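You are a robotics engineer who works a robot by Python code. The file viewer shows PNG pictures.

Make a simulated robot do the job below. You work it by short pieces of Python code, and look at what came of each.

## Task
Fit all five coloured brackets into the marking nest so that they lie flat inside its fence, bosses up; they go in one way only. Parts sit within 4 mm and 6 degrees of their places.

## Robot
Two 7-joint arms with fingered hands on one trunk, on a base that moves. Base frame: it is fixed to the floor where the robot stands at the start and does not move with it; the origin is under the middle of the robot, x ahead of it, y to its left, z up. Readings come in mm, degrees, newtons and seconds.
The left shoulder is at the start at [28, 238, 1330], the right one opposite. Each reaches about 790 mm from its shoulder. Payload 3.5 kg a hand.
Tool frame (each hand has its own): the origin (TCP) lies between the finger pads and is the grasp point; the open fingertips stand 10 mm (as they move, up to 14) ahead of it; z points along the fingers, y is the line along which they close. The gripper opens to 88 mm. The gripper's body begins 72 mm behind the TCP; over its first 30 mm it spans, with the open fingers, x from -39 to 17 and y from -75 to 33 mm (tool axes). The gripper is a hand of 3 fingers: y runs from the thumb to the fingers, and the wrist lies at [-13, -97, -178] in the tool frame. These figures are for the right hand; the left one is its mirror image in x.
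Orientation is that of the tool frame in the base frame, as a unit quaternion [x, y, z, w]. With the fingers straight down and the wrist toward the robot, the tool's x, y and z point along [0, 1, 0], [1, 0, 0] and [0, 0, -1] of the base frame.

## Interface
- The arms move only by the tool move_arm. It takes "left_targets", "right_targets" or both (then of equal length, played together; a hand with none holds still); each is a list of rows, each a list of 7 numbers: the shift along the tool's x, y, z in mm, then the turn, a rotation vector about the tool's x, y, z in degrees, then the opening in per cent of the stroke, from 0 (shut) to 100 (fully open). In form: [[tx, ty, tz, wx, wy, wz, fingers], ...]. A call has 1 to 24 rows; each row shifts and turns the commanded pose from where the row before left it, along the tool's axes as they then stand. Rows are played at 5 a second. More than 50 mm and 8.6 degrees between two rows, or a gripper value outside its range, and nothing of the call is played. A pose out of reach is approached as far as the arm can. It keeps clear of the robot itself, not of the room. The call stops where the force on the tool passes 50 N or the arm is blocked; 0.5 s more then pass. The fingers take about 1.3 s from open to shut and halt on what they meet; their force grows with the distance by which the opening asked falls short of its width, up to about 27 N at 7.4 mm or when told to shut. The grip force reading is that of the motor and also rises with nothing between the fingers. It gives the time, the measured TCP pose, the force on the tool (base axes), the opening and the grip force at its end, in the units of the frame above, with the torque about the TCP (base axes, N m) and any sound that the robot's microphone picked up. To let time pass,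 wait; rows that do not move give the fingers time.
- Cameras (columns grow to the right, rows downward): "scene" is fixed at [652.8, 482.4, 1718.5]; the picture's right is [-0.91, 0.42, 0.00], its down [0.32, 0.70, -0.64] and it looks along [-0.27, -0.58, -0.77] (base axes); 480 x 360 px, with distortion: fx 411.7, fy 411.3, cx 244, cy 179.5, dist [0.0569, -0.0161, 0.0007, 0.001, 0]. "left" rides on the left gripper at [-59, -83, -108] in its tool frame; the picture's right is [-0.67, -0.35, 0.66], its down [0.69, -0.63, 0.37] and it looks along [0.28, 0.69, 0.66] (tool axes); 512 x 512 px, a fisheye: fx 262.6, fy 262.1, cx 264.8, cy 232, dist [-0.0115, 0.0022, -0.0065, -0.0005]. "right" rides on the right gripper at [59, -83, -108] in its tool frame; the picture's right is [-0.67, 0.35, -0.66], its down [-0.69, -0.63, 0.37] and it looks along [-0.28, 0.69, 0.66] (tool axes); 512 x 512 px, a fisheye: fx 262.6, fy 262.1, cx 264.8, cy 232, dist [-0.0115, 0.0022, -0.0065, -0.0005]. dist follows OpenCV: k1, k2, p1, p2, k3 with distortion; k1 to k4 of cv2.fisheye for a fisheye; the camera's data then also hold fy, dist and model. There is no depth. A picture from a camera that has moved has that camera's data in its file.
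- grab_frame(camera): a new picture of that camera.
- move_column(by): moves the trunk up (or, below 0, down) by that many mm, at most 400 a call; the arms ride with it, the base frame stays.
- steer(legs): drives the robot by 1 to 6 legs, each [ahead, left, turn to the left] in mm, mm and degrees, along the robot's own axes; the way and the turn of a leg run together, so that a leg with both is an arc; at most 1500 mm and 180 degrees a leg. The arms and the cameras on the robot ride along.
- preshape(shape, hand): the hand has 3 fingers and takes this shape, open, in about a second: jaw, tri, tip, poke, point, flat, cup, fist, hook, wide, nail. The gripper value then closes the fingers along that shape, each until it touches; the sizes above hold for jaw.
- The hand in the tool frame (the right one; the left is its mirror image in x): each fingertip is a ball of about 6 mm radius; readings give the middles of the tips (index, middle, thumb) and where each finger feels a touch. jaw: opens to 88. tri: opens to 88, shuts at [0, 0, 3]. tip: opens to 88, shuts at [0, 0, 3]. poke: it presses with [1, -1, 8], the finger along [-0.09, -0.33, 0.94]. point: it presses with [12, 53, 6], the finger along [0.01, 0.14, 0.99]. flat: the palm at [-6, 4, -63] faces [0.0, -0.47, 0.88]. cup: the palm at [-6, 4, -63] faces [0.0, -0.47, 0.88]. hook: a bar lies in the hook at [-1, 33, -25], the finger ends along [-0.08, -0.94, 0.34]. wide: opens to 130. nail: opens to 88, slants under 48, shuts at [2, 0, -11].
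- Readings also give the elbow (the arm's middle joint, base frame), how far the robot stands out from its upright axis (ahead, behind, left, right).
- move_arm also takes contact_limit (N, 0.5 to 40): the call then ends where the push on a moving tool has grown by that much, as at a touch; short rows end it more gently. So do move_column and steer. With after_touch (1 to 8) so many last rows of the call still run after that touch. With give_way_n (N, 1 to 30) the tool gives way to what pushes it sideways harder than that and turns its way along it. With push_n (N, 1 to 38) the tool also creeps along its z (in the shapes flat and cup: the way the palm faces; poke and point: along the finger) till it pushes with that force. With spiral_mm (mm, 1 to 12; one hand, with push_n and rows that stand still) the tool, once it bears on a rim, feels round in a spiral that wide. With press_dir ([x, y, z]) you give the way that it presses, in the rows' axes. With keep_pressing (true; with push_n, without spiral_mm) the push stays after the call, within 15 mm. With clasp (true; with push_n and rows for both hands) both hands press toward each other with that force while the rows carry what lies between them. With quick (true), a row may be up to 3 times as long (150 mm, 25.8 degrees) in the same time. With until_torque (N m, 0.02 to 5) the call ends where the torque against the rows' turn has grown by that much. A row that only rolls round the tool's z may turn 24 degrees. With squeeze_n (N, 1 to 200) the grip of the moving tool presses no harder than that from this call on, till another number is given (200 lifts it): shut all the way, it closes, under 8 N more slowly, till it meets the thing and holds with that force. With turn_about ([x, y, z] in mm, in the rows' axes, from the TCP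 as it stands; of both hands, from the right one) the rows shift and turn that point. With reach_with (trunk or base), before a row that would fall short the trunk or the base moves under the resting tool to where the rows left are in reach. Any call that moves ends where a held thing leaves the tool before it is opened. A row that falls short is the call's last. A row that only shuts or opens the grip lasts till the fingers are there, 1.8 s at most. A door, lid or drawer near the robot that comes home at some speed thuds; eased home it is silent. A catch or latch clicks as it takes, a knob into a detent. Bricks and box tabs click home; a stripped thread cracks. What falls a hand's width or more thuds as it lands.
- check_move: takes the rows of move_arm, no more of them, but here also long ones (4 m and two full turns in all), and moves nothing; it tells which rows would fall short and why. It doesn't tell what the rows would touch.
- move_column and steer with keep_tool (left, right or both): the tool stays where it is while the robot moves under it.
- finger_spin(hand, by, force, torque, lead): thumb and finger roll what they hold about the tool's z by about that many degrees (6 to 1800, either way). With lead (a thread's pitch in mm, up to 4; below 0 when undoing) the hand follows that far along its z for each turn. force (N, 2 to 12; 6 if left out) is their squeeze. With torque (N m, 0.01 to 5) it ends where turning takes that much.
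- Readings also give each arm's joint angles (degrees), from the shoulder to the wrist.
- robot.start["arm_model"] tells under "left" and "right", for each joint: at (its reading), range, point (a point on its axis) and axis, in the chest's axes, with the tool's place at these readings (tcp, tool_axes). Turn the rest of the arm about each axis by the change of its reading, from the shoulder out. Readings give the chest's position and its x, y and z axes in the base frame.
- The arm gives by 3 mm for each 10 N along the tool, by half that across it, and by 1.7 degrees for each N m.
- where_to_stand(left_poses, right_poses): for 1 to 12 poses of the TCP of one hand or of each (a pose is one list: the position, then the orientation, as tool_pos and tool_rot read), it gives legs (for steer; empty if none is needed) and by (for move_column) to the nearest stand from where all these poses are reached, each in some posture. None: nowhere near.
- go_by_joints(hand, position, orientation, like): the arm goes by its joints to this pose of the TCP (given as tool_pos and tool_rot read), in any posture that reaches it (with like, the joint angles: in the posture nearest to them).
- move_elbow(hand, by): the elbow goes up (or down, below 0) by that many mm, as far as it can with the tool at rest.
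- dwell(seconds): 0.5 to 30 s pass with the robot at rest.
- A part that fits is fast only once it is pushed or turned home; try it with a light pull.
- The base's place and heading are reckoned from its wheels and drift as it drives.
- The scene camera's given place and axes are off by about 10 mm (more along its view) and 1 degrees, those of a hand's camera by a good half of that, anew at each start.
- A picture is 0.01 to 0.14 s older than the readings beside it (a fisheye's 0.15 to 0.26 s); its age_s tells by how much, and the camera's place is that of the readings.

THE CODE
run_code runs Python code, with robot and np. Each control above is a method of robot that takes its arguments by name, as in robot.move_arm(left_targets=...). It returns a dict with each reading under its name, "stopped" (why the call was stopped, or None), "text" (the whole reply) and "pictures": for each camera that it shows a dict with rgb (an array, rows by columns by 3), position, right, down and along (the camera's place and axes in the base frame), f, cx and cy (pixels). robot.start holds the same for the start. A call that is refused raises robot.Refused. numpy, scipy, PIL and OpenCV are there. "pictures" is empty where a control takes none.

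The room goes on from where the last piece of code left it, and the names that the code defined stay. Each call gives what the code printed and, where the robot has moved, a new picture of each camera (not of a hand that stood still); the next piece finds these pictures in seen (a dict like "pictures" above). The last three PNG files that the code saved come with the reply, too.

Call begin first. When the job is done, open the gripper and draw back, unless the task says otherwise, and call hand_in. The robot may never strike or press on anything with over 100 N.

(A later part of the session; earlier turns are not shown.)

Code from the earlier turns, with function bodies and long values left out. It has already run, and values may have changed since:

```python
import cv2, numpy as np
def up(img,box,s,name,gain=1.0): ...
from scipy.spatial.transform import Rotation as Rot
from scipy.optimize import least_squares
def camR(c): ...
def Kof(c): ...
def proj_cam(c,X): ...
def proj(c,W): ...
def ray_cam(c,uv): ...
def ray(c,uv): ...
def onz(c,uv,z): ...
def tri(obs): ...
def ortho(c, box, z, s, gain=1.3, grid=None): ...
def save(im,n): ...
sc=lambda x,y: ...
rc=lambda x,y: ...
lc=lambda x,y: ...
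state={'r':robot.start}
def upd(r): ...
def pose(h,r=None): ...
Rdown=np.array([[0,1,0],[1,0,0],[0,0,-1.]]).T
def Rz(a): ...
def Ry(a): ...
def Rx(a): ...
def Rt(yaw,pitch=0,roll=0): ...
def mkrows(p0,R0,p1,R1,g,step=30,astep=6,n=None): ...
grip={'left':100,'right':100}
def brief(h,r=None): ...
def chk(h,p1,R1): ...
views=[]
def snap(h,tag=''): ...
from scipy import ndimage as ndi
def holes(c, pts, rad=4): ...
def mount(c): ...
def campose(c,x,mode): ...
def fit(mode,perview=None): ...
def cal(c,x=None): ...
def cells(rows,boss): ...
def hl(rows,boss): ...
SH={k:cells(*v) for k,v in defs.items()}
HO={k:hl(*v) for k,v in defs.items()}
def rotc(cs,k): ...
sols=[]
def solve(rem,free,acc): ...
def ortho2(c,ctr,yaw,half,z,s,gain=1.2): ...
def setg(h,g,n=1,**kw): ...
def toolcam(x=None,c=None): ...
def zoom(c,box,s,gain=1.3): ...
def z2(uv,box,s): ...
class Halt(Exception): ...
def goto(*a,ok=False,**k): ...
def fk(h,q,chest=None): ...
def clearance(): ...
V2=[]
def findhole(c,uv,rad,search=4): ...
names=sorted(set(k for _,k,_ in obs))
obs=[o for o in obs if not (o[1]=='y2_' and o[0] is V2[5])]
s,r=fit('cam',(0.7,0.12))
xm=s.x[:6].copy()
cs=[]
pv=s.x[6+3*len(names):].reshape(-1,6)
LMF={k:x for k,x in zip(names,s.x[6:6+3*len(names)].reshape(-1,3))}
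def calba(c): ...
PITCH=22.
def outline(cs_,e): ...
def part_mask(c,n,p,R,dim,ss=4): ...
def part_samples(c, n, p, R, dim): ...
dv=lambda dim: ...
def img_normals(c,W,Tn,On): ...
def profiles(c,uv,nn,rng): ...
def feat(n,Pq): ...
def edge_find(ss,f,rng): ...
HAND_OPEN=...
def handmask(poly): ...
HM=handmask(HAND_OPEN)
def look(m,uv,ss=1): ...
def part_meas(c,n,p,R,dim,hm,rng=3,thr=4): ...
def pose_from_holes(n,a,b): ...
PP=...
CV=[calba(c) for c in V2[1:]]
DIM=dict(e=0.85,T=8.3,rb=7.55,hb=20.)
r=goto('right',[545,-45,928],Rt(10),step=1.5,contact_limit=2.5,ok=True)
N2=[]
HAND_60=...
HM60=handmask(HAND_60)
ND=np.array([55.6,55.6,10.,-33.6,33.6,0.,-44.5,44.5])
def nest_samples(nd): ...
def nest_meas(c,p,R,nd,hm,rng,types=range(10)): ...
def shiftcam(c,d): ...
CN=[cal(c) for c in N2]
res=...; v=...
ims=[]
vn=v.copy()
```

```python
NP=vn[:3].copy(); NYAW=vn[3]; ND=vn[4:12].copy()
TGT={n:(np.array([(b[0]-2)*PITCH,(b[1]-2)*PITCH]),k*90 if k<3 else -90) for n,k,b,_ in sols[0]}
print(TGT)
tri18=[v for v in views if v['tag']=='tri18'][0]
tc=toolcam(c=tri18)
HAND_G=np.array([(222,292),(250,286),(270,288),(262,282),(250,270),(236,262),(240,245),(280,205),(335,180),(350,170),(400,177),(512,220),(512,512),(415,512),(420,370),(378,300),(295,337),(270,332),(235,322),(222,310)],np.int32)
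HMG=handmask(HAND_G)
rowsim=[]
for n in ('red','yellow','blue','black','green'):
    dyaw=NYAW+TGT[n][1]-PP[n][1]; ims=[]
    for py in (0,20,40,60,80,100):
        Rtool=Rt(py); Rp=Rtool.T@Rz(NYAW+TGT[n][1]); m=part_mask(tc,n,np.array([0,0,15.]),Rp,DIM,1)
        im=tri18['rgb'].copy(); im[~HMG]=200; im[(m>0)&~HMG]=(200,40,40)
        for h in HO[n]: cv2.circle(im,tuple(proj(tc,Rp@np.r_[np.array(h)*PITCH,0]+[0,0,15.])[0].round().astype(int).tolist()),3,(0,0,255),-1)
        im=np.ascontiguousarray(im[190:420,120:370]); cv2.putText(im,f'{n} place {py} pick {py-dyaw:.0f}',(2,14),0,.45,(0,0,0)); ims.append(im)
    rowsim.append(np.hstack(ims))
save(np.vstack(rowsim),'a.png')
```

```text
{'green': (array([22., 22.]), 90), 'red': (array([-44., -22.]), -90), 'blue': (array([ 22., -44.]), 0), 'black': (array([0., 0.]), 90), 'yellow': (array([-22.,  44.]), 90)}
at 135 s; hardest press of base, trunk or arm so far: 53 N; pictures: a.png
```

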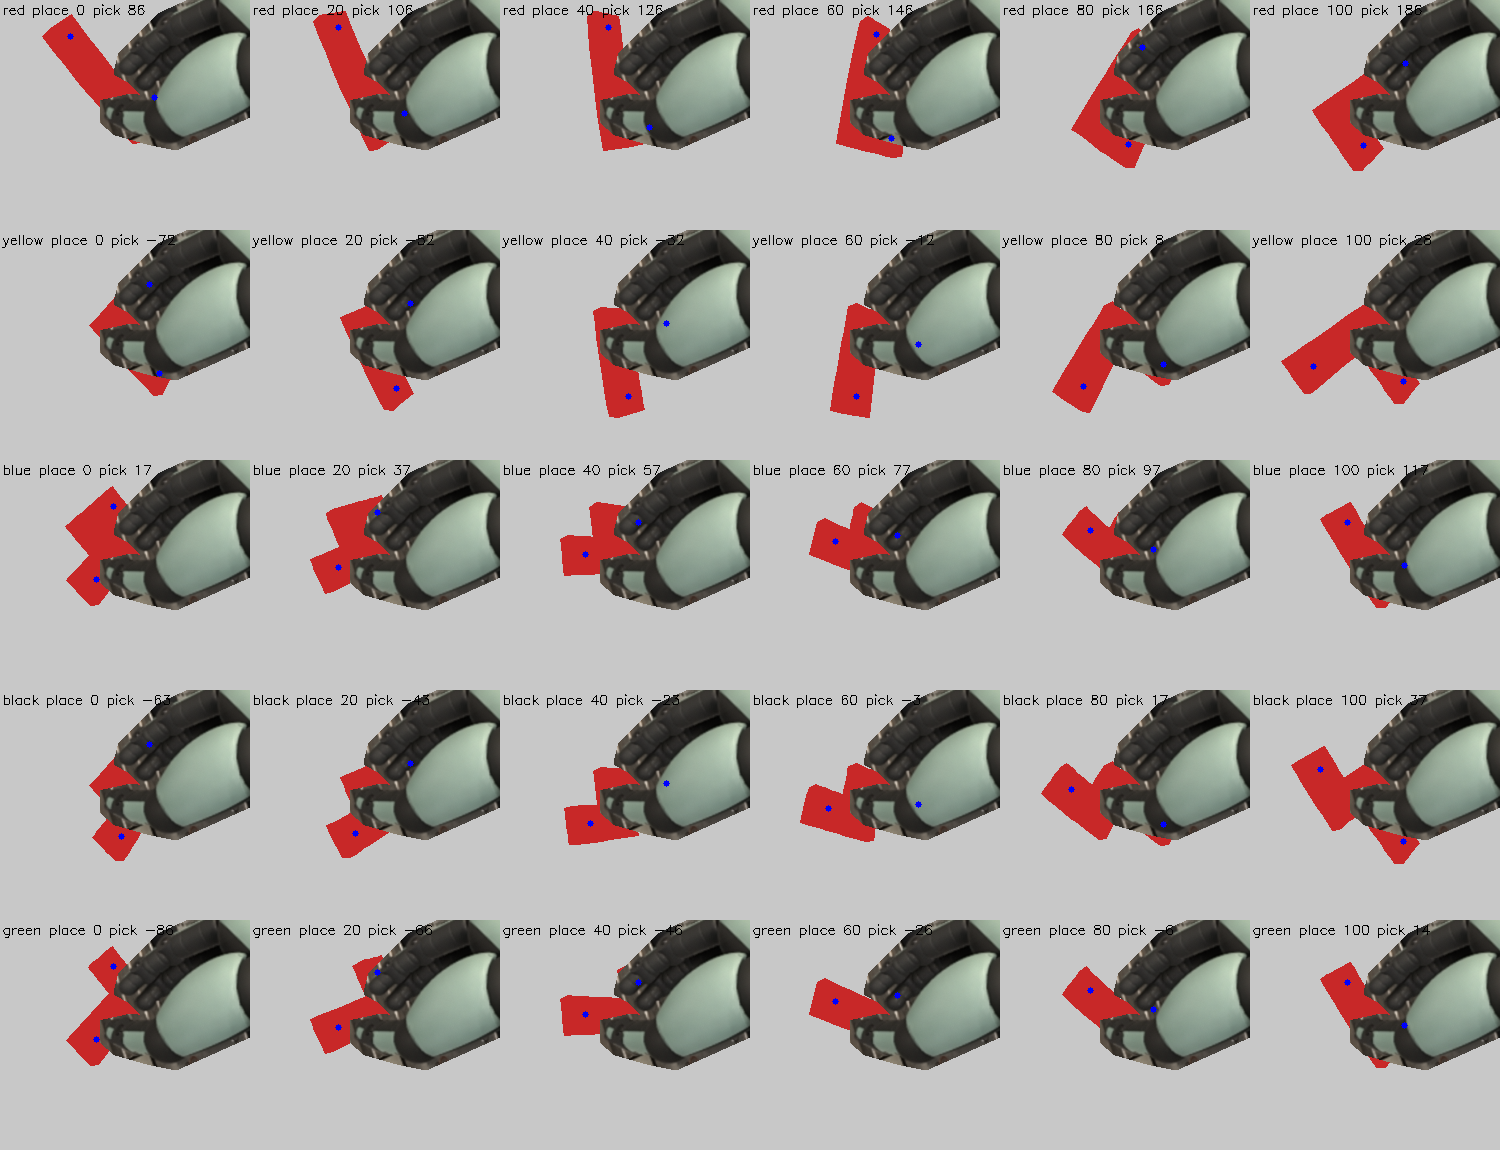

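```python
def toolpose(cc):
    tc=toolcam(); R=camR(cc)@camR(tc).T; return cc['position']-R@tc['position'],R
def chroma(n,Pq):
    r,g,b=[np.log(np.clip(Pq[...,i],0,None)+12) for i in range(3)]
    return 100*{'red':r-g,'green':g-r,'blue':b-r,'yellow':(r+g)/2-b,'black':-(r+g+b)/3}[n]
def part_meas(c,n,p,R,dim,hm,rng=3,thr=4,fine=False):
    B,Dm,Tn,On=part_samples(c,n,p,R,dim); B=B+np.einsum('k,nkj->nj',dv(dim),Dm); W=B@R.T+p
    uv,nn=img_normals(c,W,Tn@R.T,On@R.T); m=part_mask(c,n,p,R,dim)
    keep=(look(m,uv+nn*1,4)==0)&(look(m,uv+nn*3,4)==0)&~look(hm,uv)&~look(hm,uv+nn*2)
    B,uv,nn=B[keep],uv[keep],nn[keep]
    if len(B)==0: return B,uv,nn
    ss,Pq=profiles(c,uv,nn,rng+.5); o,g=edge_find(ss,chroma(n,Pq),rng)
    k=g>thr
    if fine:
        G=np.linalg.norm(ndi.gaussian_filter1d(Pq,2.0,axis=1,order=1),axis=2)*4
        G2=np.where(np.abs(ss[None]-o[:,None])<=1.0,G,-1); j=G2.argmax(1); i=np.arange(len(j))
        a,b,cc=G[i,j-1],G[i,j],G[i,np.minimum(j+1,len(ss)-1)]; okk=(b>=a)&(b>=cc)
        o=np.where(okk,ss[j]+.25*np.clip(.5*(a-cc)/np.minimum(a-2*b+cc,-1e-6),-1,1),o)
    return B[k],(uv+nn*o[:,None])[k],nn[k]
def robust(k):
    def rho(z):
        out=np.array([np.log1p(z),1/(1+z),-1/(1+z)**2]); out[0,-k:]=z[-k:]; out[1,-k:]=1; out[2,-k:]=0; return out
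    return rho
def fit_part(cc,n,p0,R0,sp,sr,hm,rngs=(8,5,3,2,1.5),useholes=True,v0=None):
    v=np.zeros(6) if v0 is None else np.array(v0,float); sg=np.r_[sp,sr]
    PR=lambda v:(p0+v[:3],Rot.from_rotvec(np.radians(v[3:])).as_matrix()@R0)
    for rng in rngs:
        p,R=PR(v); B,uv,nn=part_meas(cc,n,p,R,DIM,hm,rng,fine=rng<=2)
        hs=[]
        if useholes and rng<=3:
            for h in HO[n]:
                b=np.r_[np.array(h)*PITCH,0]; W=R@b+p; u=proj(cc,W)[0]
                d=cc['position']-W; dl=R.T@d; occl=any(np.linalg.norm((b+dl/dl[2]*z)[:2])<11 for z in (5,10,15,20))
                ring=u+5*np.array([[1,0],[-1,0],[0,1],[0,-1],[0,0]])
                if not look(hm,ring).any() and not occl:
                    hs.append((b,findhole(cc,u,int(np.clip(round(262*2.6/np.linalg.norm(d)+2.2),4,7)),3)))
        def res(v):
            p,R=PR(v); o=[((proj(cc,B@R.T+p)-uv)*nn).sum(1)]
            for b,u in hs: o+=[proj(cc,R@b+p)[0]-u]*4
            return np.r_[np.concatenate(o),v/sg*.8]
        so=least_squares(res,v,loss=robust(6),f_scale=max(.4,rng/5)); v=so.x
    p,R=PR(v); e=so.fun[:len(B)]
    return p,R,dict(n=len(B),med=float(np.median(np.abs(e)).round(2)),inl=float((np.abs(e)<.7).mean().round(2)),holes=[(proj(cc,R@b+p)[0]-u).round(1).tolist() for b,u in hs],v=v.round(2).tolist(),uv=uv)
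def ypr(R): return Rot.from_matrix(R).as_euler('ZYX',degrees=True)
def draw_part(im,cc,n,p,R,box,s,col=(255,255,0),bottom=True):
    ol=outline(SH[n],DIM['e']); dense=np.vstack([np.linspace(ol[i],ol[(i+1)%len(ol)],8,endpoint=False) for i in range(len(ol))])
    t=np.linspace(0,2*np.pi,32); ci=np.c_[np.cos(t),np.sin(t)]
    Ls=[(np.c_[dense,np.zeros(len(dense))],col),(np.c_[ci*DIM['rb'],np.full(32,DIM['hb'])],col)]+[(np.c_[ci*2.2+np.array(h)*PITCH,np.zeros(32)],col) for h in HO[n]]
    if bottom: Ls.append((np.c_[dense,np.full(len(dense),-DIM['T'])],(0,255,255)))
    for P3,cl in Ls: cv2.polylines(im,[np.round(z2(proj(cc,P3@R.T+p),box,s)*16).astype(np.int32)],True,cl,1,cv2.LINE_AA,4)
def show_part(cc,n,p,R,info,name='a.png',box=(130,190,350,410),s=4):
    im=zoom(cc,box,s,1.5); im2=im.copy(); draw_part(im2,cc,n,p,R,box,s)
    for u in info['uv']: cv2.circle(im2,tuple(z2(u,box,s).round().astype(int).tolist()),1,(255,0,255),-1)
    save(np.hstack([im,im2]),name)
def inf(i): return {k:v for k,v in i.items() if k!='uv'}
def rel(h,dw,dyaw=0,g=None,step=10,astep=4,still=0,ok=False,Rw=None,**kw):
    # relative move, given in base axes
    p0,R0=pose(h); g=grip[h] if g is None else g; grip[h]=g
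    rows=mkrows(p0,R0,p0+np.array(dw,float),(Rz(dyaw) if Rw is None else Rw)@R0,g,step,astep)+[[0,0,0,0,0,0,g]]*still
    r=upd(robot.move_arm(**{h+'_targets':rows},**kw))
    if r['stopped']:
        brief(h)
        if not ok: raise Halt(r['stopped'])
    return r
PP={k:(np.array(v[0]),v[1]) for k,v in PP.items()}
for k in PP: PP[k][0][2]=934.2 if k!='yellow' else 929.8
def locate(n,hm=None,rngs=(10,6,3,2,1.5),name='a.png'):
    c=snap('right',n); cc=cal(c)
    p,R,i=fit_part(cc,n,PP[n][0],Rz(PP[n][1]),[6,6,.8],[.2,.2,4],HM60 if hm is None else hm,rngs)
    tp,tR=toolpose(cc); show_part(cc,n,p,R,i,name)
    print(n,'at',p,ypr(R),inf(i)); print(' tool(cam)',tp,ypr(tR@Rdown.T),' reading',c['tp'],' boss-tool',p-tp)
    return p,R,tp,tR,cc
goto('right',[440,100,1020],Rt(45),quiet=True)
goto('right',[PP['red'][0][0],PP['red'][0][1],1000],Rt(91)); print(clearance())
goto('right',[PP['red'][0][0],PP['red'][0][1],975],Rt(91),step=10)
lp=locate('red')
```

```text
right t 138.7 pos [ 460.3  -67.  1000.2] ypr [91.26  0.11  0.46] F [-0.2, 0.1, -0.3] M [0.0, 0.0, 0.0] w 51.9 gf 0.1 stop None
post 193 wall 251 low 204 elbow [ 203. -239. 1119.] q [56.1, 56.6, -30.4, 76.4, 138.7, -109.9, -29.9]
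right t 139.7 pos [458.7 -67.4 975.1] ypr [91.15 -0.11 -0.23] F [1.3, -0.3, 0.5] M [-0.03, -0.01, 0.0] w 51.9 gf 0.0 stop None
red at [459.48 -68.26 935.22] [-12.97   0.02  -0.  ] {'n': 101, 'med': 0.14, 'inl': 0.99, 'holes': [[-0.4, -0.0]], 'v': [0.56, -1.61, 1.02, 0.0, 0.02, -0.13]}
 tool(cam) [458.16 -66.68 975.06] [91.22 -0.1   0.09]  reading [458.3 -67.3 974.2]  boss-tool [  1.32  -1.58 -39.84]
at 140 s; hardest press of base, trunk or arm so far: 53 N; pictures: scene, right, a.png
```

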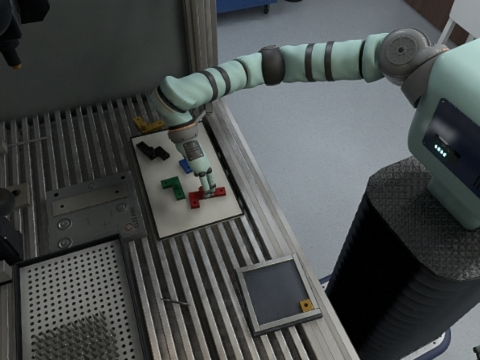

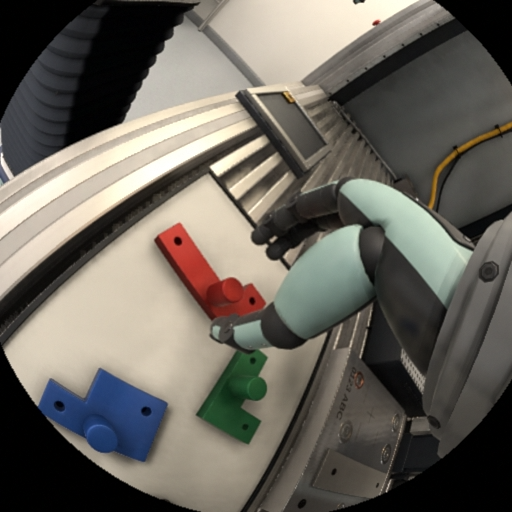

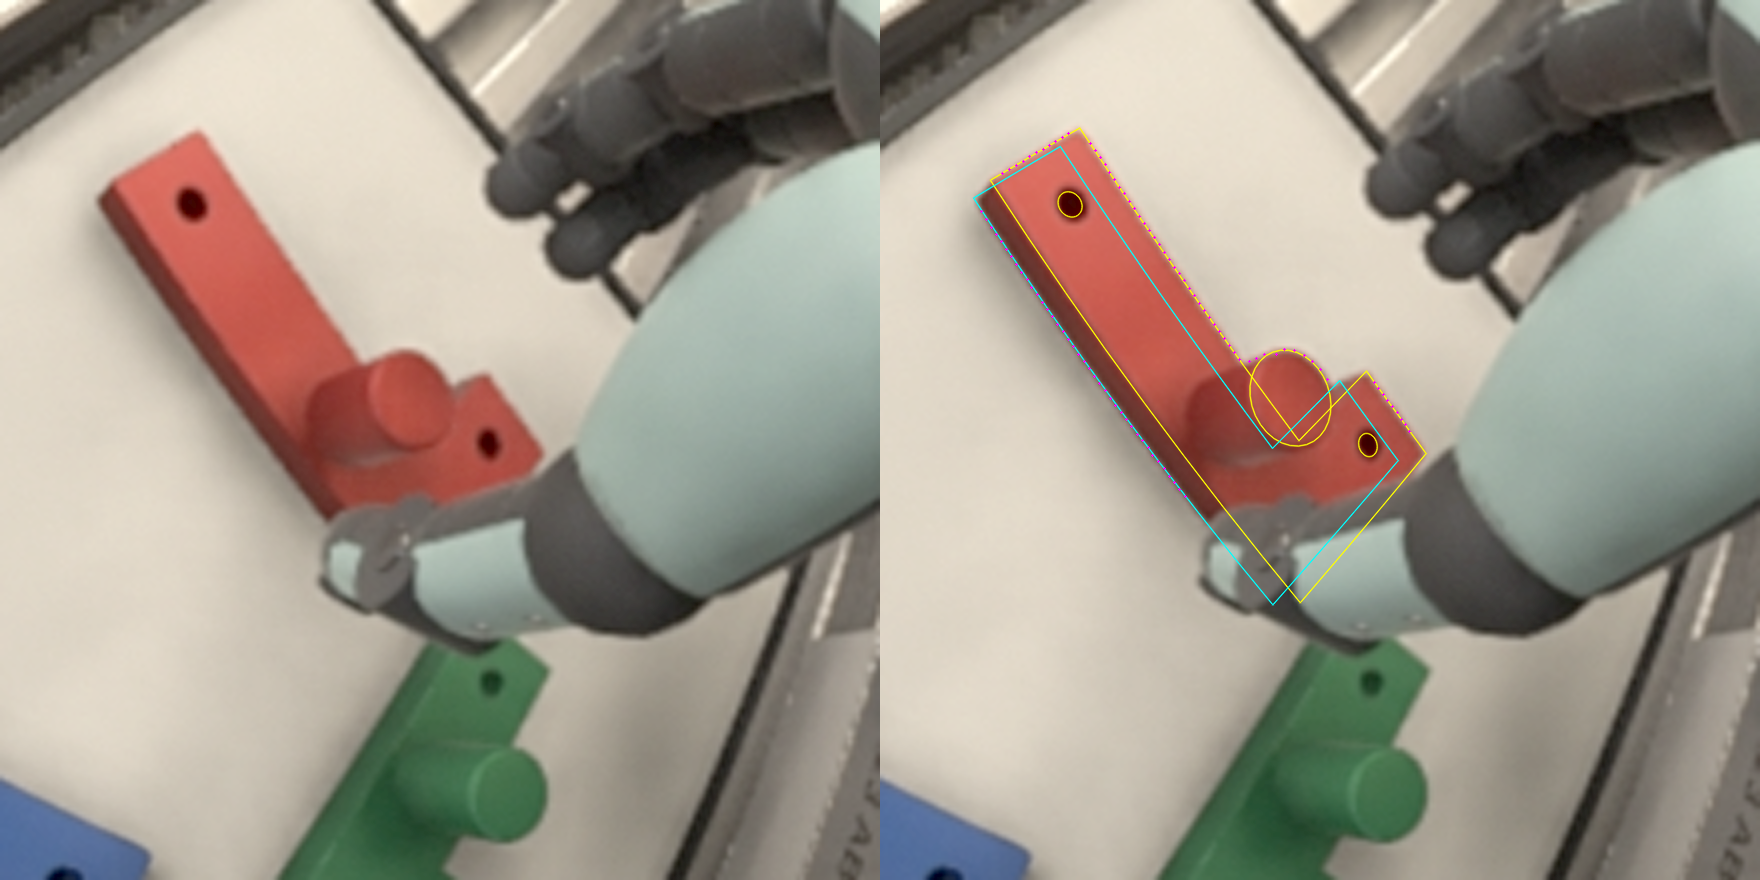

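```python
GOFF=np.array([0,1.0,14.])
def approach(lp,dz=0,**kw):
    p,R,tp,tR,cc=lp
    d=p-(tp+tR@GOFF)+[0,0,dz]; print(' move',d)
    return rel('right',d,step=6,**kw)
setg('right',42)
approach(lp,contact_limit=6)
HAND_42=np.array([(211,312),(240,298),(268,296),(274,275),(258,270),(241,240),(280,200),(335,178),(350,165),(400,175),(512,220),(512,512),(415,512),(420,370),(378,300),(295,347),(245,347),(213,335)],np.int32)
HM42=handmask(HAND_42)
lp=locate('red',HM42,(5,3,2,1.5)); print(lp[3].T@(lp[0]-lp[2]))
```

```text
move [  1.36  -2.61 -25.84]
red at [459.89 -67.77 935.22] [-13.     0.03   0.03] {'n': 83, 'med': 0.13, 'inl': 1.0, 'holes': [[-0.4, -0.0]], 'v': [0.96, -1.12, 1.02, 0.04, 0.02, -0.15]}
 tool(cam) [459.85 -68.75 949.16] [91.25 -0.15 -0.04]  reading [459.9 -70.  948.9]  boss-tool [  0.04   0.97 -13.94]
[-0.05  0.94 13.95]
at 143 s; hardest press of base, trunk or arm so far: 53 N; pictures: scene, right, a.png
```

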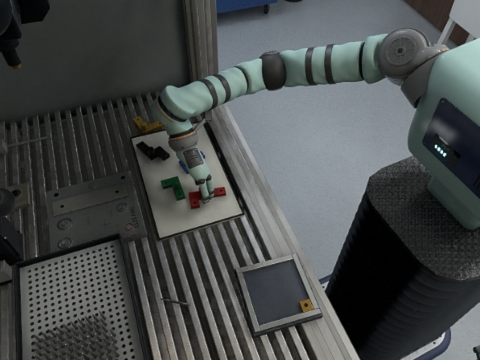

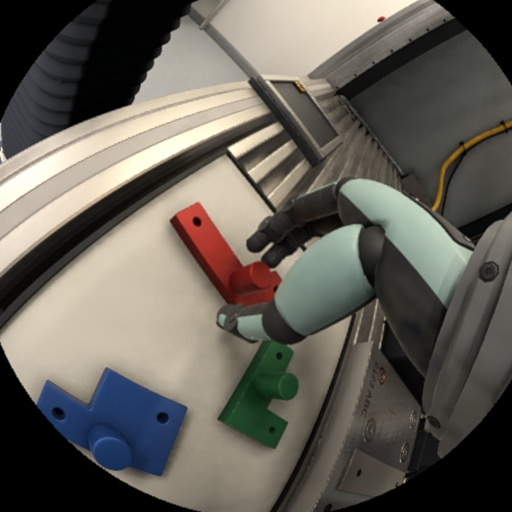

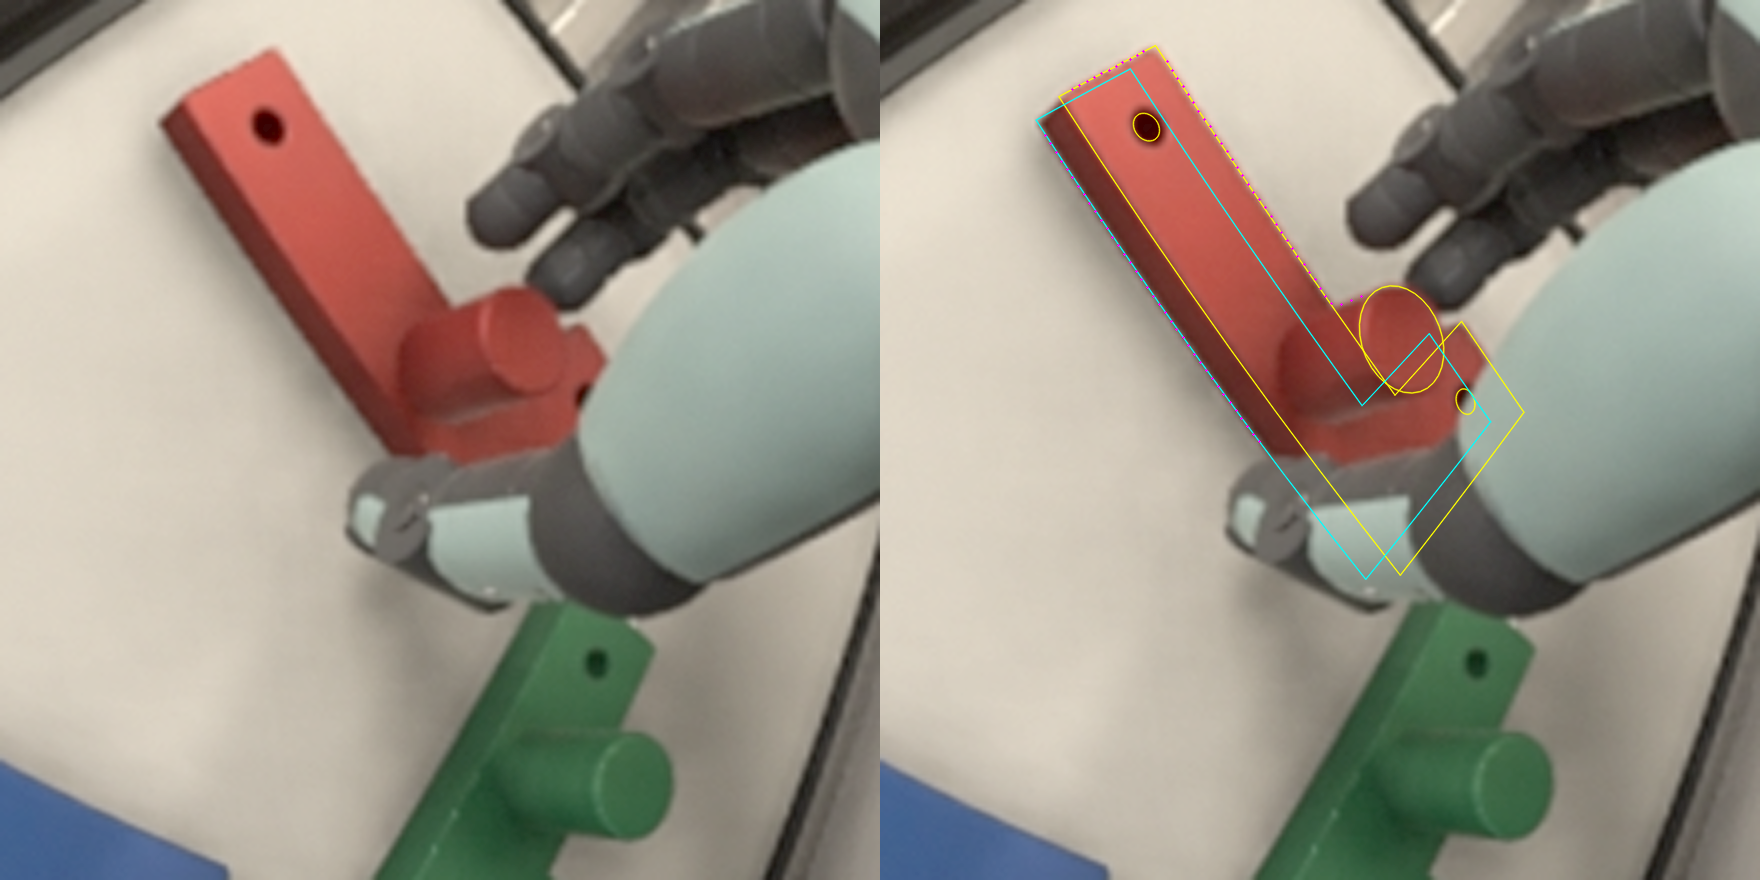

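```python
def tl(r): print([l for l in r['text'].split('\n') if l.startswith('right_') and any(k in l for k in ('touch','fingertips','width','finger_force','mean force'))])
r=setg('right',0,squeeze_n=12); r=upd(robot.dwell(seconds=.5)); tl(r); brief('right')
lp2=locate('red',HMG,(5,3,2,1.5)); print(lp2[3].T@(lp2[0]-lp2[2]))
```

```text
['right_mean force: [-0.15, 0.24, -0.02]', 'right_gripper_width: 9.5', 'right_finger_force: 11.7', 'right_fingertips: [[8.2, 9.2, 2.5], [-7.7, 9.2, 3.3], [0.9, -10.9, 2.6]]', 'right_touch: [[5.4, 6.3, 3.4], [-4.3, 7.4, 4.4], [0.0, -7.1, 2.6]]']
right t 145.6 pos [460.  -70.1 948.8] ypr [91.15 -0.11 -0.23] F [1.1, 0.0, 0.2] M [0.03, -0.02, -0.03] w 9.5 gf 11.7 stop None
red at [459.66 -69.02 934.92] [-14.44   0.03   0.02] {'n': 74, 'med': 0.09, 'inl': 1.0, 'holes': [[-0.6, 0.1]], 'v': [0.73, -2.37, 0.72, 0.02, 0.02, -1.6]}
 tool(cam) [459.88 -68.82 949.1 ] [91.24 -0.17 -0.05]  reading [460.  -70.  948.8]  boss-tool [ -0.22  -0.2  -14.17]
[ 0.24 -0.23 14.17]
at 146 s; hardest press of base, trunk or arm so far: 53 N; pictures: scene, right, a.png
```

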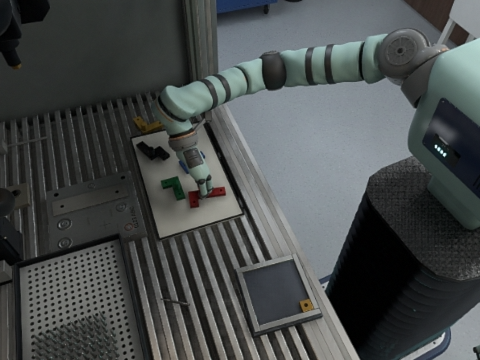

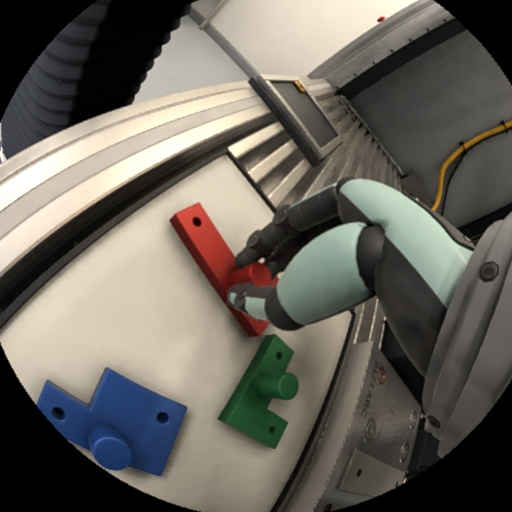

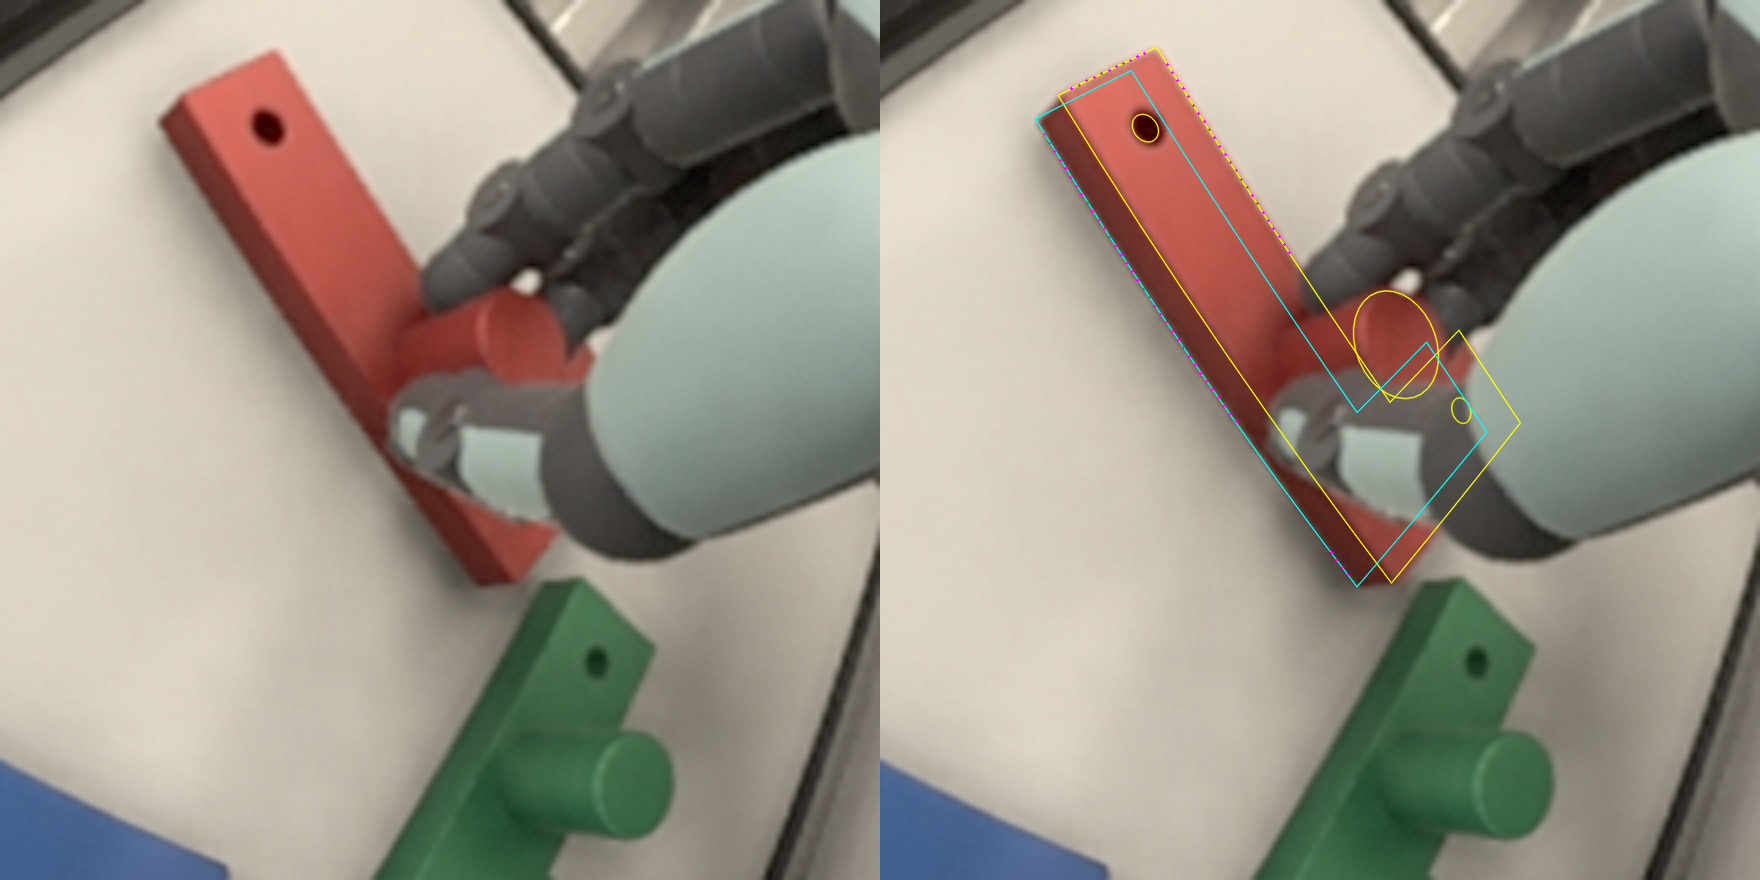

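```python
THUMB_G=np.array([(225,290),(232,282),(248,280),(256,284),(270,284),(277,278),(300,245),(360,220),(512,220),(512,512),(415,512),(420,370),(378,300),(295,333),(268,328),(236,315),(225,303)],np.int32)
FING_G=np.array([(233,260),(243,245),(250,228),(268,220),(278,203),(335,180),(350,170),(400,177),(512,220),(360,240),(280,285),(268,280),(262,262),(250,262),(240,270)],np.int32)
HMT=handmask(THUMB_G); HMG=HMT|handmask(FING_G)
def part_meas(c,n,p,R,dim,hm,rng=3,thr=4,fine=False):
    B,Dm,Tn,On=part_samples(c,n,p,R,dim); isb=Dm[:,3,2]>0; B=B+np.einsum('k,nkj->nj',dv(dim),Dm); W=B@R.T+p
    uv,nn=img_normals(c,W,Tn@R.T,On@R.T); m=part_mask(c,n,p,R,dim)
    occ=look(hm,uv)|look(hm,uv+nn*2)
    if hm is HMG and n!='black': occ=np.where(isb&(B[:,2]>14),look(HMT,uv)|look(HMT,uv+nn*2),occ)
    keep=(look(m,uv+nn*1,4)==0)&(look(m,uv+nn*3,4)==0)&~occ
    B,uv,nn=B[keep],uv[keep],nn[keep]
    if len(B)==0: return B,uv,nn
    ss,Pq=profiles(c,uv,nn,rng+.5); o,g=edge_find(ss,chroma(n,Pq),rng)
    k=g>thr
    if fine:
        G=np.linalg.norm(ndi.gaussian_filter1d(Pq,2.0,axis=1,order=1),axis=2)*4
        G2=np.where(np.abs(ss[None]-o[:,None])<=1.0,G,-1); j=G2.argmax(1); i=np.arange(len(j))
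        a,b,cc=G[i,j-1],G[i,j],G[i,np.minimum(j+1,len(ss)-1)]; okk=(b>=a)&(b>=cc)
        o=np.where(okk,ss[j]+.25*np.clip(.5*(a-cc)/np.minimum(a-2*b+cc,-1e-6),-1,1),o)
    return B[k],(uv+nn*o[:,None])[k],nn[k]
HELD={}
def sethold(n,lp):
    p,R,tp,tR,cc=lp; HELD.clear(); HELD.update(n=n,p=tR.T@(p-tp),R=tR.T@R); HELD['p0']=HELD['p'].copy(); HELD['R0']=HELD['R'].copy()
def inhand(cc=None,name='a.png',rngs=(4,3,2,1.5),sp=(.7,.7,.5),sr=(1.5,1.5,3)):
    cc=cc or cal(snap('right','held')); tp,tR=toolpose(cc); n=HELD['n']
    p0=tp+tR@HELD['p0']; R0=tR@HELD['R0']
    v0=np.r_[tp+tR@HELD['p']-p0,np.degrees(Rot.from_matrix(tR@HELD['R']@R0.T).as_rotvec())]
    p,R,i=fit_part(cc,n,p0,R0,sp,sr,HMG,rngs,v0=v0)
    HELD['p']=tR.T@(p-tp); HELD['R']=tR.T@R
    if name: show_part(cc,n,p,R,i,name)
    print(' held',n,'in tool',HELD['p'],'world',p,ypr(R),inf(i))
    return p,R,cc,i
sethold('red',lp2)
inhand(lp2[4],None)
rel('right',[0,0,8],step=4); inhand(name=None)
rel('right',[0,0,42],step=10); inhand(); tl(state['r'])
```

```text
held red in tool [ 0.34 -0.33 13.93] world [459.55 -69.12 935.16] [-14.74  -0.52   0.14] {'n': 89, 'med': 0.11, 'inl': 0.96, 'holes': [[-0.7, 0.0]], 'v': [-0.1, -0.1, 0.24, -0.02, -0.55, -0.3]}
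 held red in tool [ 0.39 -0.51 13.98] world [457.57 -69.56 941.51] [-13.56  -0.08   0.15] {'n': 89, 'med': 0.15, 'inl': 0.92, 'holes': [[-0.9, 0.1]], 'v': [-0.15, -0.28, 0.2, 0.22, -0.27, 0.97]}
 held red in tool [ 0.48 -0.35 14.07] world [458.48 -69.23 985.55] [-13.58  -0.41   0.08] {'n': 88, 'med': 0.08, 'inl': 0.92, 'holes': [[-0.8, 0.1]], 'v': [-0.24, -0.12, 0.1, 0.03, -0.4, 0.98]}
['right_mean force: [0.01, 0.03, -1.11]', 'right_gripper_width: 9.4', 'right_finger_force: 12.3', 'right_fingertips: [[8.2, 9.2, 2.5], [-6.8, 10.2, 2.5], [0.9, -10.9, 2.6]]', 'right_touch: [[5.1, 5.4, 3.1], [-5.0, 7.0, 3.6], [0.3, -7.7, 2.2]]']
at 149 s; hardest press of base, trunk or arm so far: 53 N; pictures: scene, right, a.png
```

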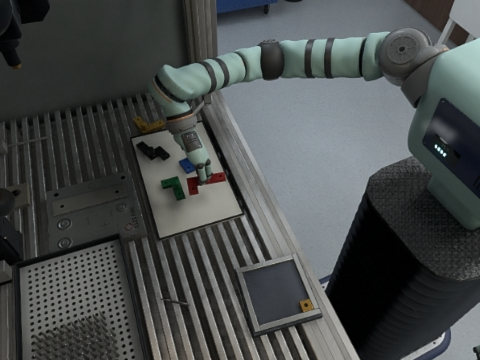

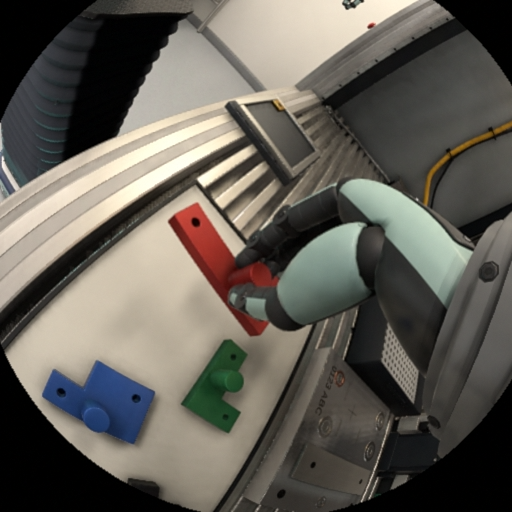

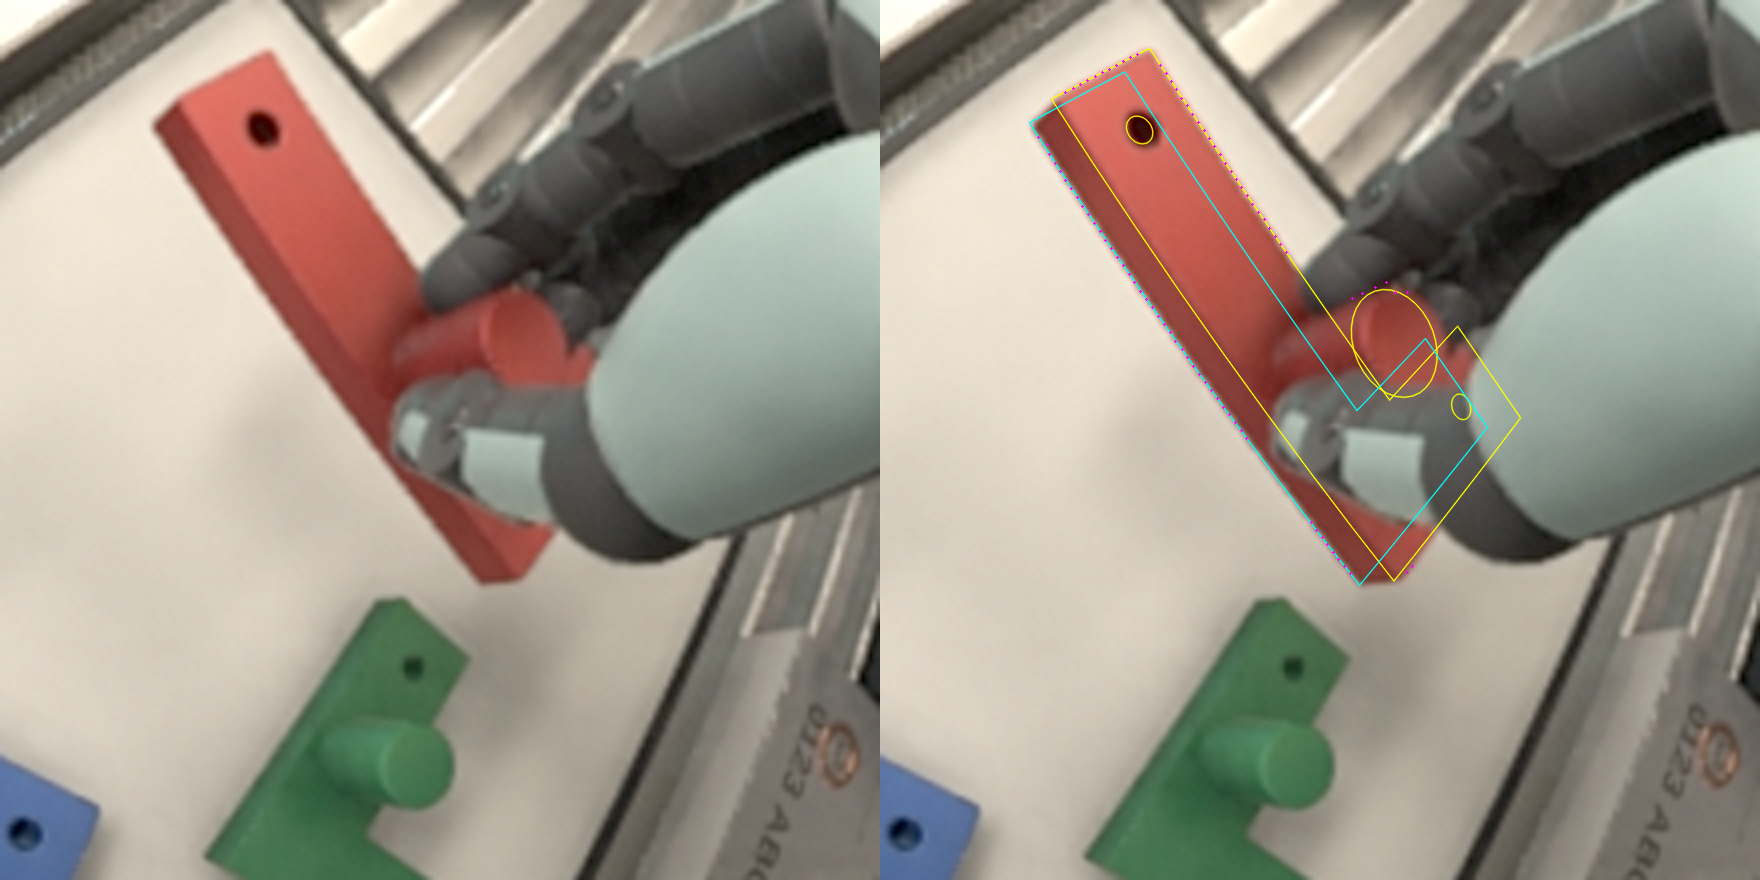

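```python
PLACED={}
def nest_cam(cc,hm,rngs=(5,3,2,1.5),extra=()):
    m=hm.copy()
    for n,p,R in extra: m|=cv2.dilate(part_mask(cc,n,p,R,DIM,1),np.ones((3,3),np.uint8))>0
    d=np.zeros(6); R=Rz(NYAW); B=nest_samples(ND)[0]@R.T+NP; K=R@np.array([ND[6],ND[7],ND[5]])+NP
    for rng in rngs:
        c2=shiftcam(cc,d); m2=m.copy()
        for n,(p,Rp) in PLACED.items(): m2|=cv2.erode(part_mask(c2,n,p,Rp,DIM,1),np.ones((3,3),np.uint8))>0
        ok,uv,nn,ty,kh=nest_meas(c2,NP,R,ND,m2,rng)
        w=np.array([.4,1,1,.7,.8,1,1,.5,.3,.3])[ty]
        def res(d):
            c2=shiftcam(cc,d); e=((proj(c2,B)-uv)*nn).sum(1)*w; o=[e[ok]]
            if kh is not None: o+=[proj(c2,K)[0]-kh]*3
            return np.r_[np.concatenate(o),d/np.array([2,2,1.,.15,.15,.2])*.8]
        so=least_squares(res,d,loss=robust(6),f_scale=max(.4,rng/5)); d=so.x
    c2=shiftcam(cc,d); e=((proj(c2,B)-uv)*nn).sum(1)
    print(' nest fit d',d,{t:(int((ok&(ty==t)).sum()),round(float(np.median(e[ok&(ty==t)])),1)) for t in range(10) if (ok&(ty==t)).any()},'pin',None if kh is None else proj(c2,K)[0]-kh)
    return c2,uv[ok]
ZTOP=939.3
def target(n,bias=(0,0)):
    return NP*[1,1,0]+Rz(NYAW)@np.r_[TGT[n][0]+np.array(bias),ZTOP], NYAW+TGT[n][1]
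def draw_nest(im,cc,box,s):
    R=Rz(NYAW)
    for pts in ([(-56,-56),(56,-56),(56,56),(-56,56)],[(-54.4,33.6),(-33.6,33.6),(-33.6,54.4),(-54.4,54.4)]):
        pts=np.array(pts,float); dn=np.vstack([np.linspace(pts[i],pts[(i+1)%4],20,endpoint=False) for i in range(4)])
        cv2.polylines(im,[np.round(z2(proj(cc,np.c_[dn,np.zeros(len(dn))]@R.T+NP),box,s)*16).astype(np.int32)],True,(0,255,0),1,cv2.LINE_AA,4)
def measure(bias=(0,0),box=(90,140,370,460),s=3,name='a.png'):
    cc=cal(snap('right','place')); p,R,_,i=inhand(cc,None); n=HELD['n']
    c2,uvs=nest_cam(cc,HMG,extra=[(n,p,R)])
    tp,tR=toolpose(c2); p=tp+tR@HELD['p']; R=tR@HELD['R']
    pt,yt=target(n,bias); e=Rz(NYAW).T@(p-pt); ey=(ypr(R)[0]-yt+180)%360-180
    print(' ERR nest axes',e,'yaw',round(ey,2),'tilt',ypr(R)[1:],'tool',tp,'reading',cc['tp'])
    im=zoom(cc,box,s,1.4); im2=im.copy(); draw_part(im2,c2,n,p,R,box,s); draw_nest(im2,c2,box,s)
    for u in np.vstack([uvs,i['uv']]): cv2.circle(im2,tuple(z2(u,box,s).round().astype(int).tolist()),1,(255,0,255),-1)
    save(np.hstack([im,im2]),name)
    return dict(p=p,R=R,pt=pt,ey=ey,e=e,c=c2)
def carry(bias=(0,0),h=(50,22)):
    pt,yt=target(HELD['n'],bias)
    yaw0=ypr(Rt(0)@HELD['R'])[0]; Rtool=Rt((yt-yaw0+180)%360-180)
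    for i,hh in enumerate(h):
        goto('right',pt+[0,0,hh]-Rtool@HELD['p'],Rtool,step=25 if i==0 else 10,astep=5)
    print(clearance())
carry(); m=measure()
```

```text
right t 153.4 pos [ 369.1  207.2 1001.9] ypr [ 5.68 -0.15 -0.17] F [-0.1, 0.8, -1.1] M [-0.01, -0.01, -0.02] w 9.4 gf 12.3 stop None
right t 155.1 pos [368.3 202.6 974.2] ypr [ 5.11 -0.08  0.08] F [0.4, -0.4, 0.1] M [0.01, 0.01, 0.01] w 9.4 gf 11.6 stop None
post 325 wall 387 low 193 elbow [ 276. -103. 1108.] q [71.0, 31.4, -63.6, 118.4, 80.1, -123.4, 127.5]
 held red in tool [ 0.49 -1.18 13.99] world [367.22 203.11 960.27] [-99.36   0.93   0.79] {'n': 88, 'med': 0.19, 'inl': 0.88, 'holes': [[-0.6, 0.2]], 'v': [-0.96, 0.17, 0.18, 0.74, -1.0, 1.17]}
 nest fit d [-2.11 -0.41  0.85  0.07  0.06  0.08] {0: (26, -0.3), 1: (1, 1.1), 2: (40, -0.3), 3: (40, -0.0), 4: (49, -0.2), 5: (16, 0.2), 6: (7, 0.3), 8: (7, -0.3), 9: (7, 0.3)} pin [-0.27 -0.12]
 ERR nest axes [-1.98 -1.04 21.92] yaw -0.28 tilt [1.   0.88] tool [366.47 202.37 975.21] reading [368.3 202.6 974.2]
at 156 s; hardest press of base, trunk or arm so far: 53 N; pictures: scene, right, a.png
```

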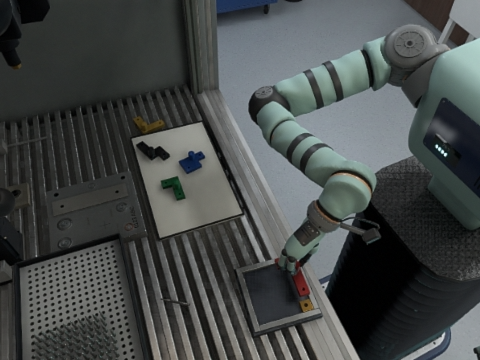

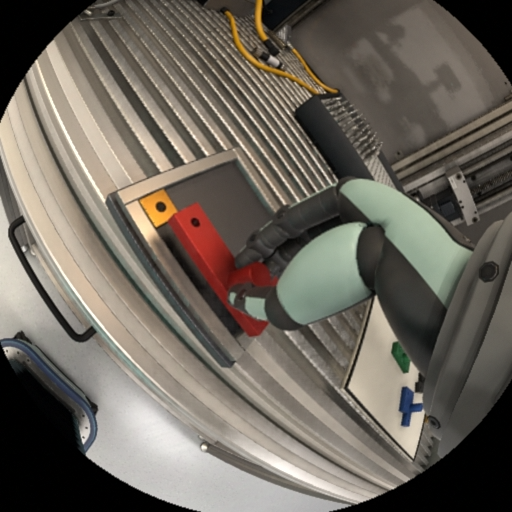

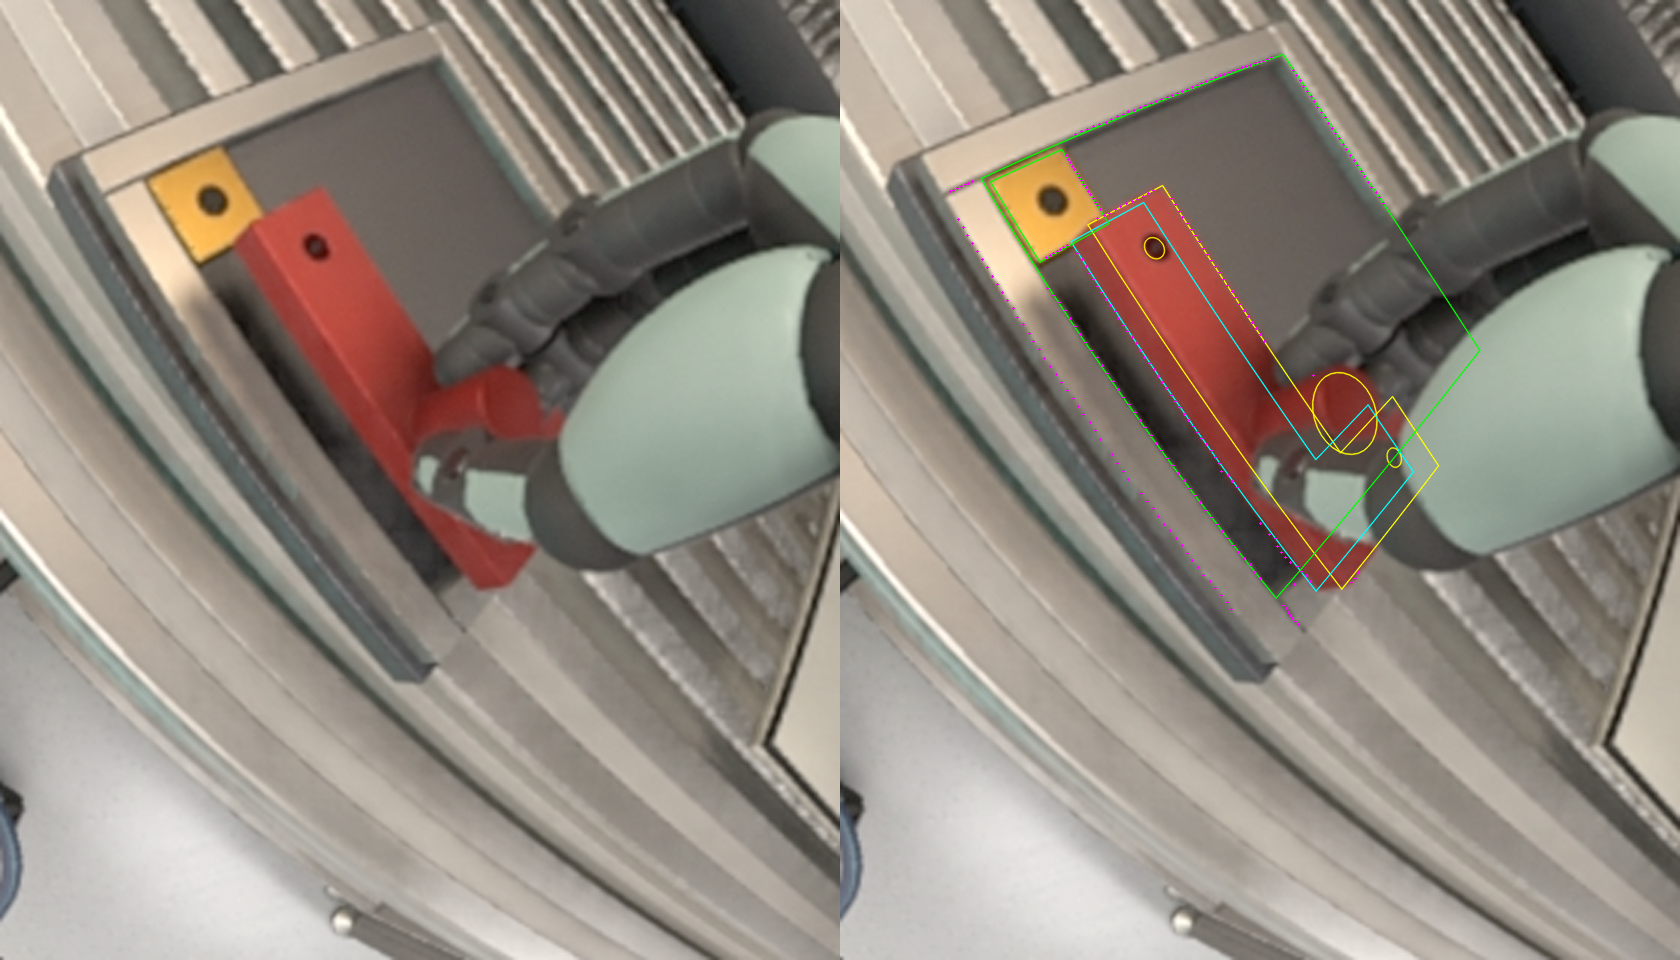

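```python
vs=[views[-5],views[-4],views[-2],views[-1]]; print([v['tag'] for v in vs])
for v in vs: print(findhole(v,(196,222),7,3))
box=(160,195,290,345)
ims=[zoom(v,box,6,1.5) for v in vs]
for im in ims:
    for k in range(0,800,60): cv2.line(im,(k,0),(k,900),(255,255,255),1) if k in (120,300,480,600) else None
save(np.vstack([np.hstack(ims[:2]),np.hstack(ims[2:])]),'a.png')
```

```text
['red', 'red', 'held', 'place']
[196.56 221.29]
[196.49 221.45]
[195.26 221.85]
[194.93 221.97]
at 156 s; hardest press of base, trunk or arm so far: 53 N; pictures: a.png
```

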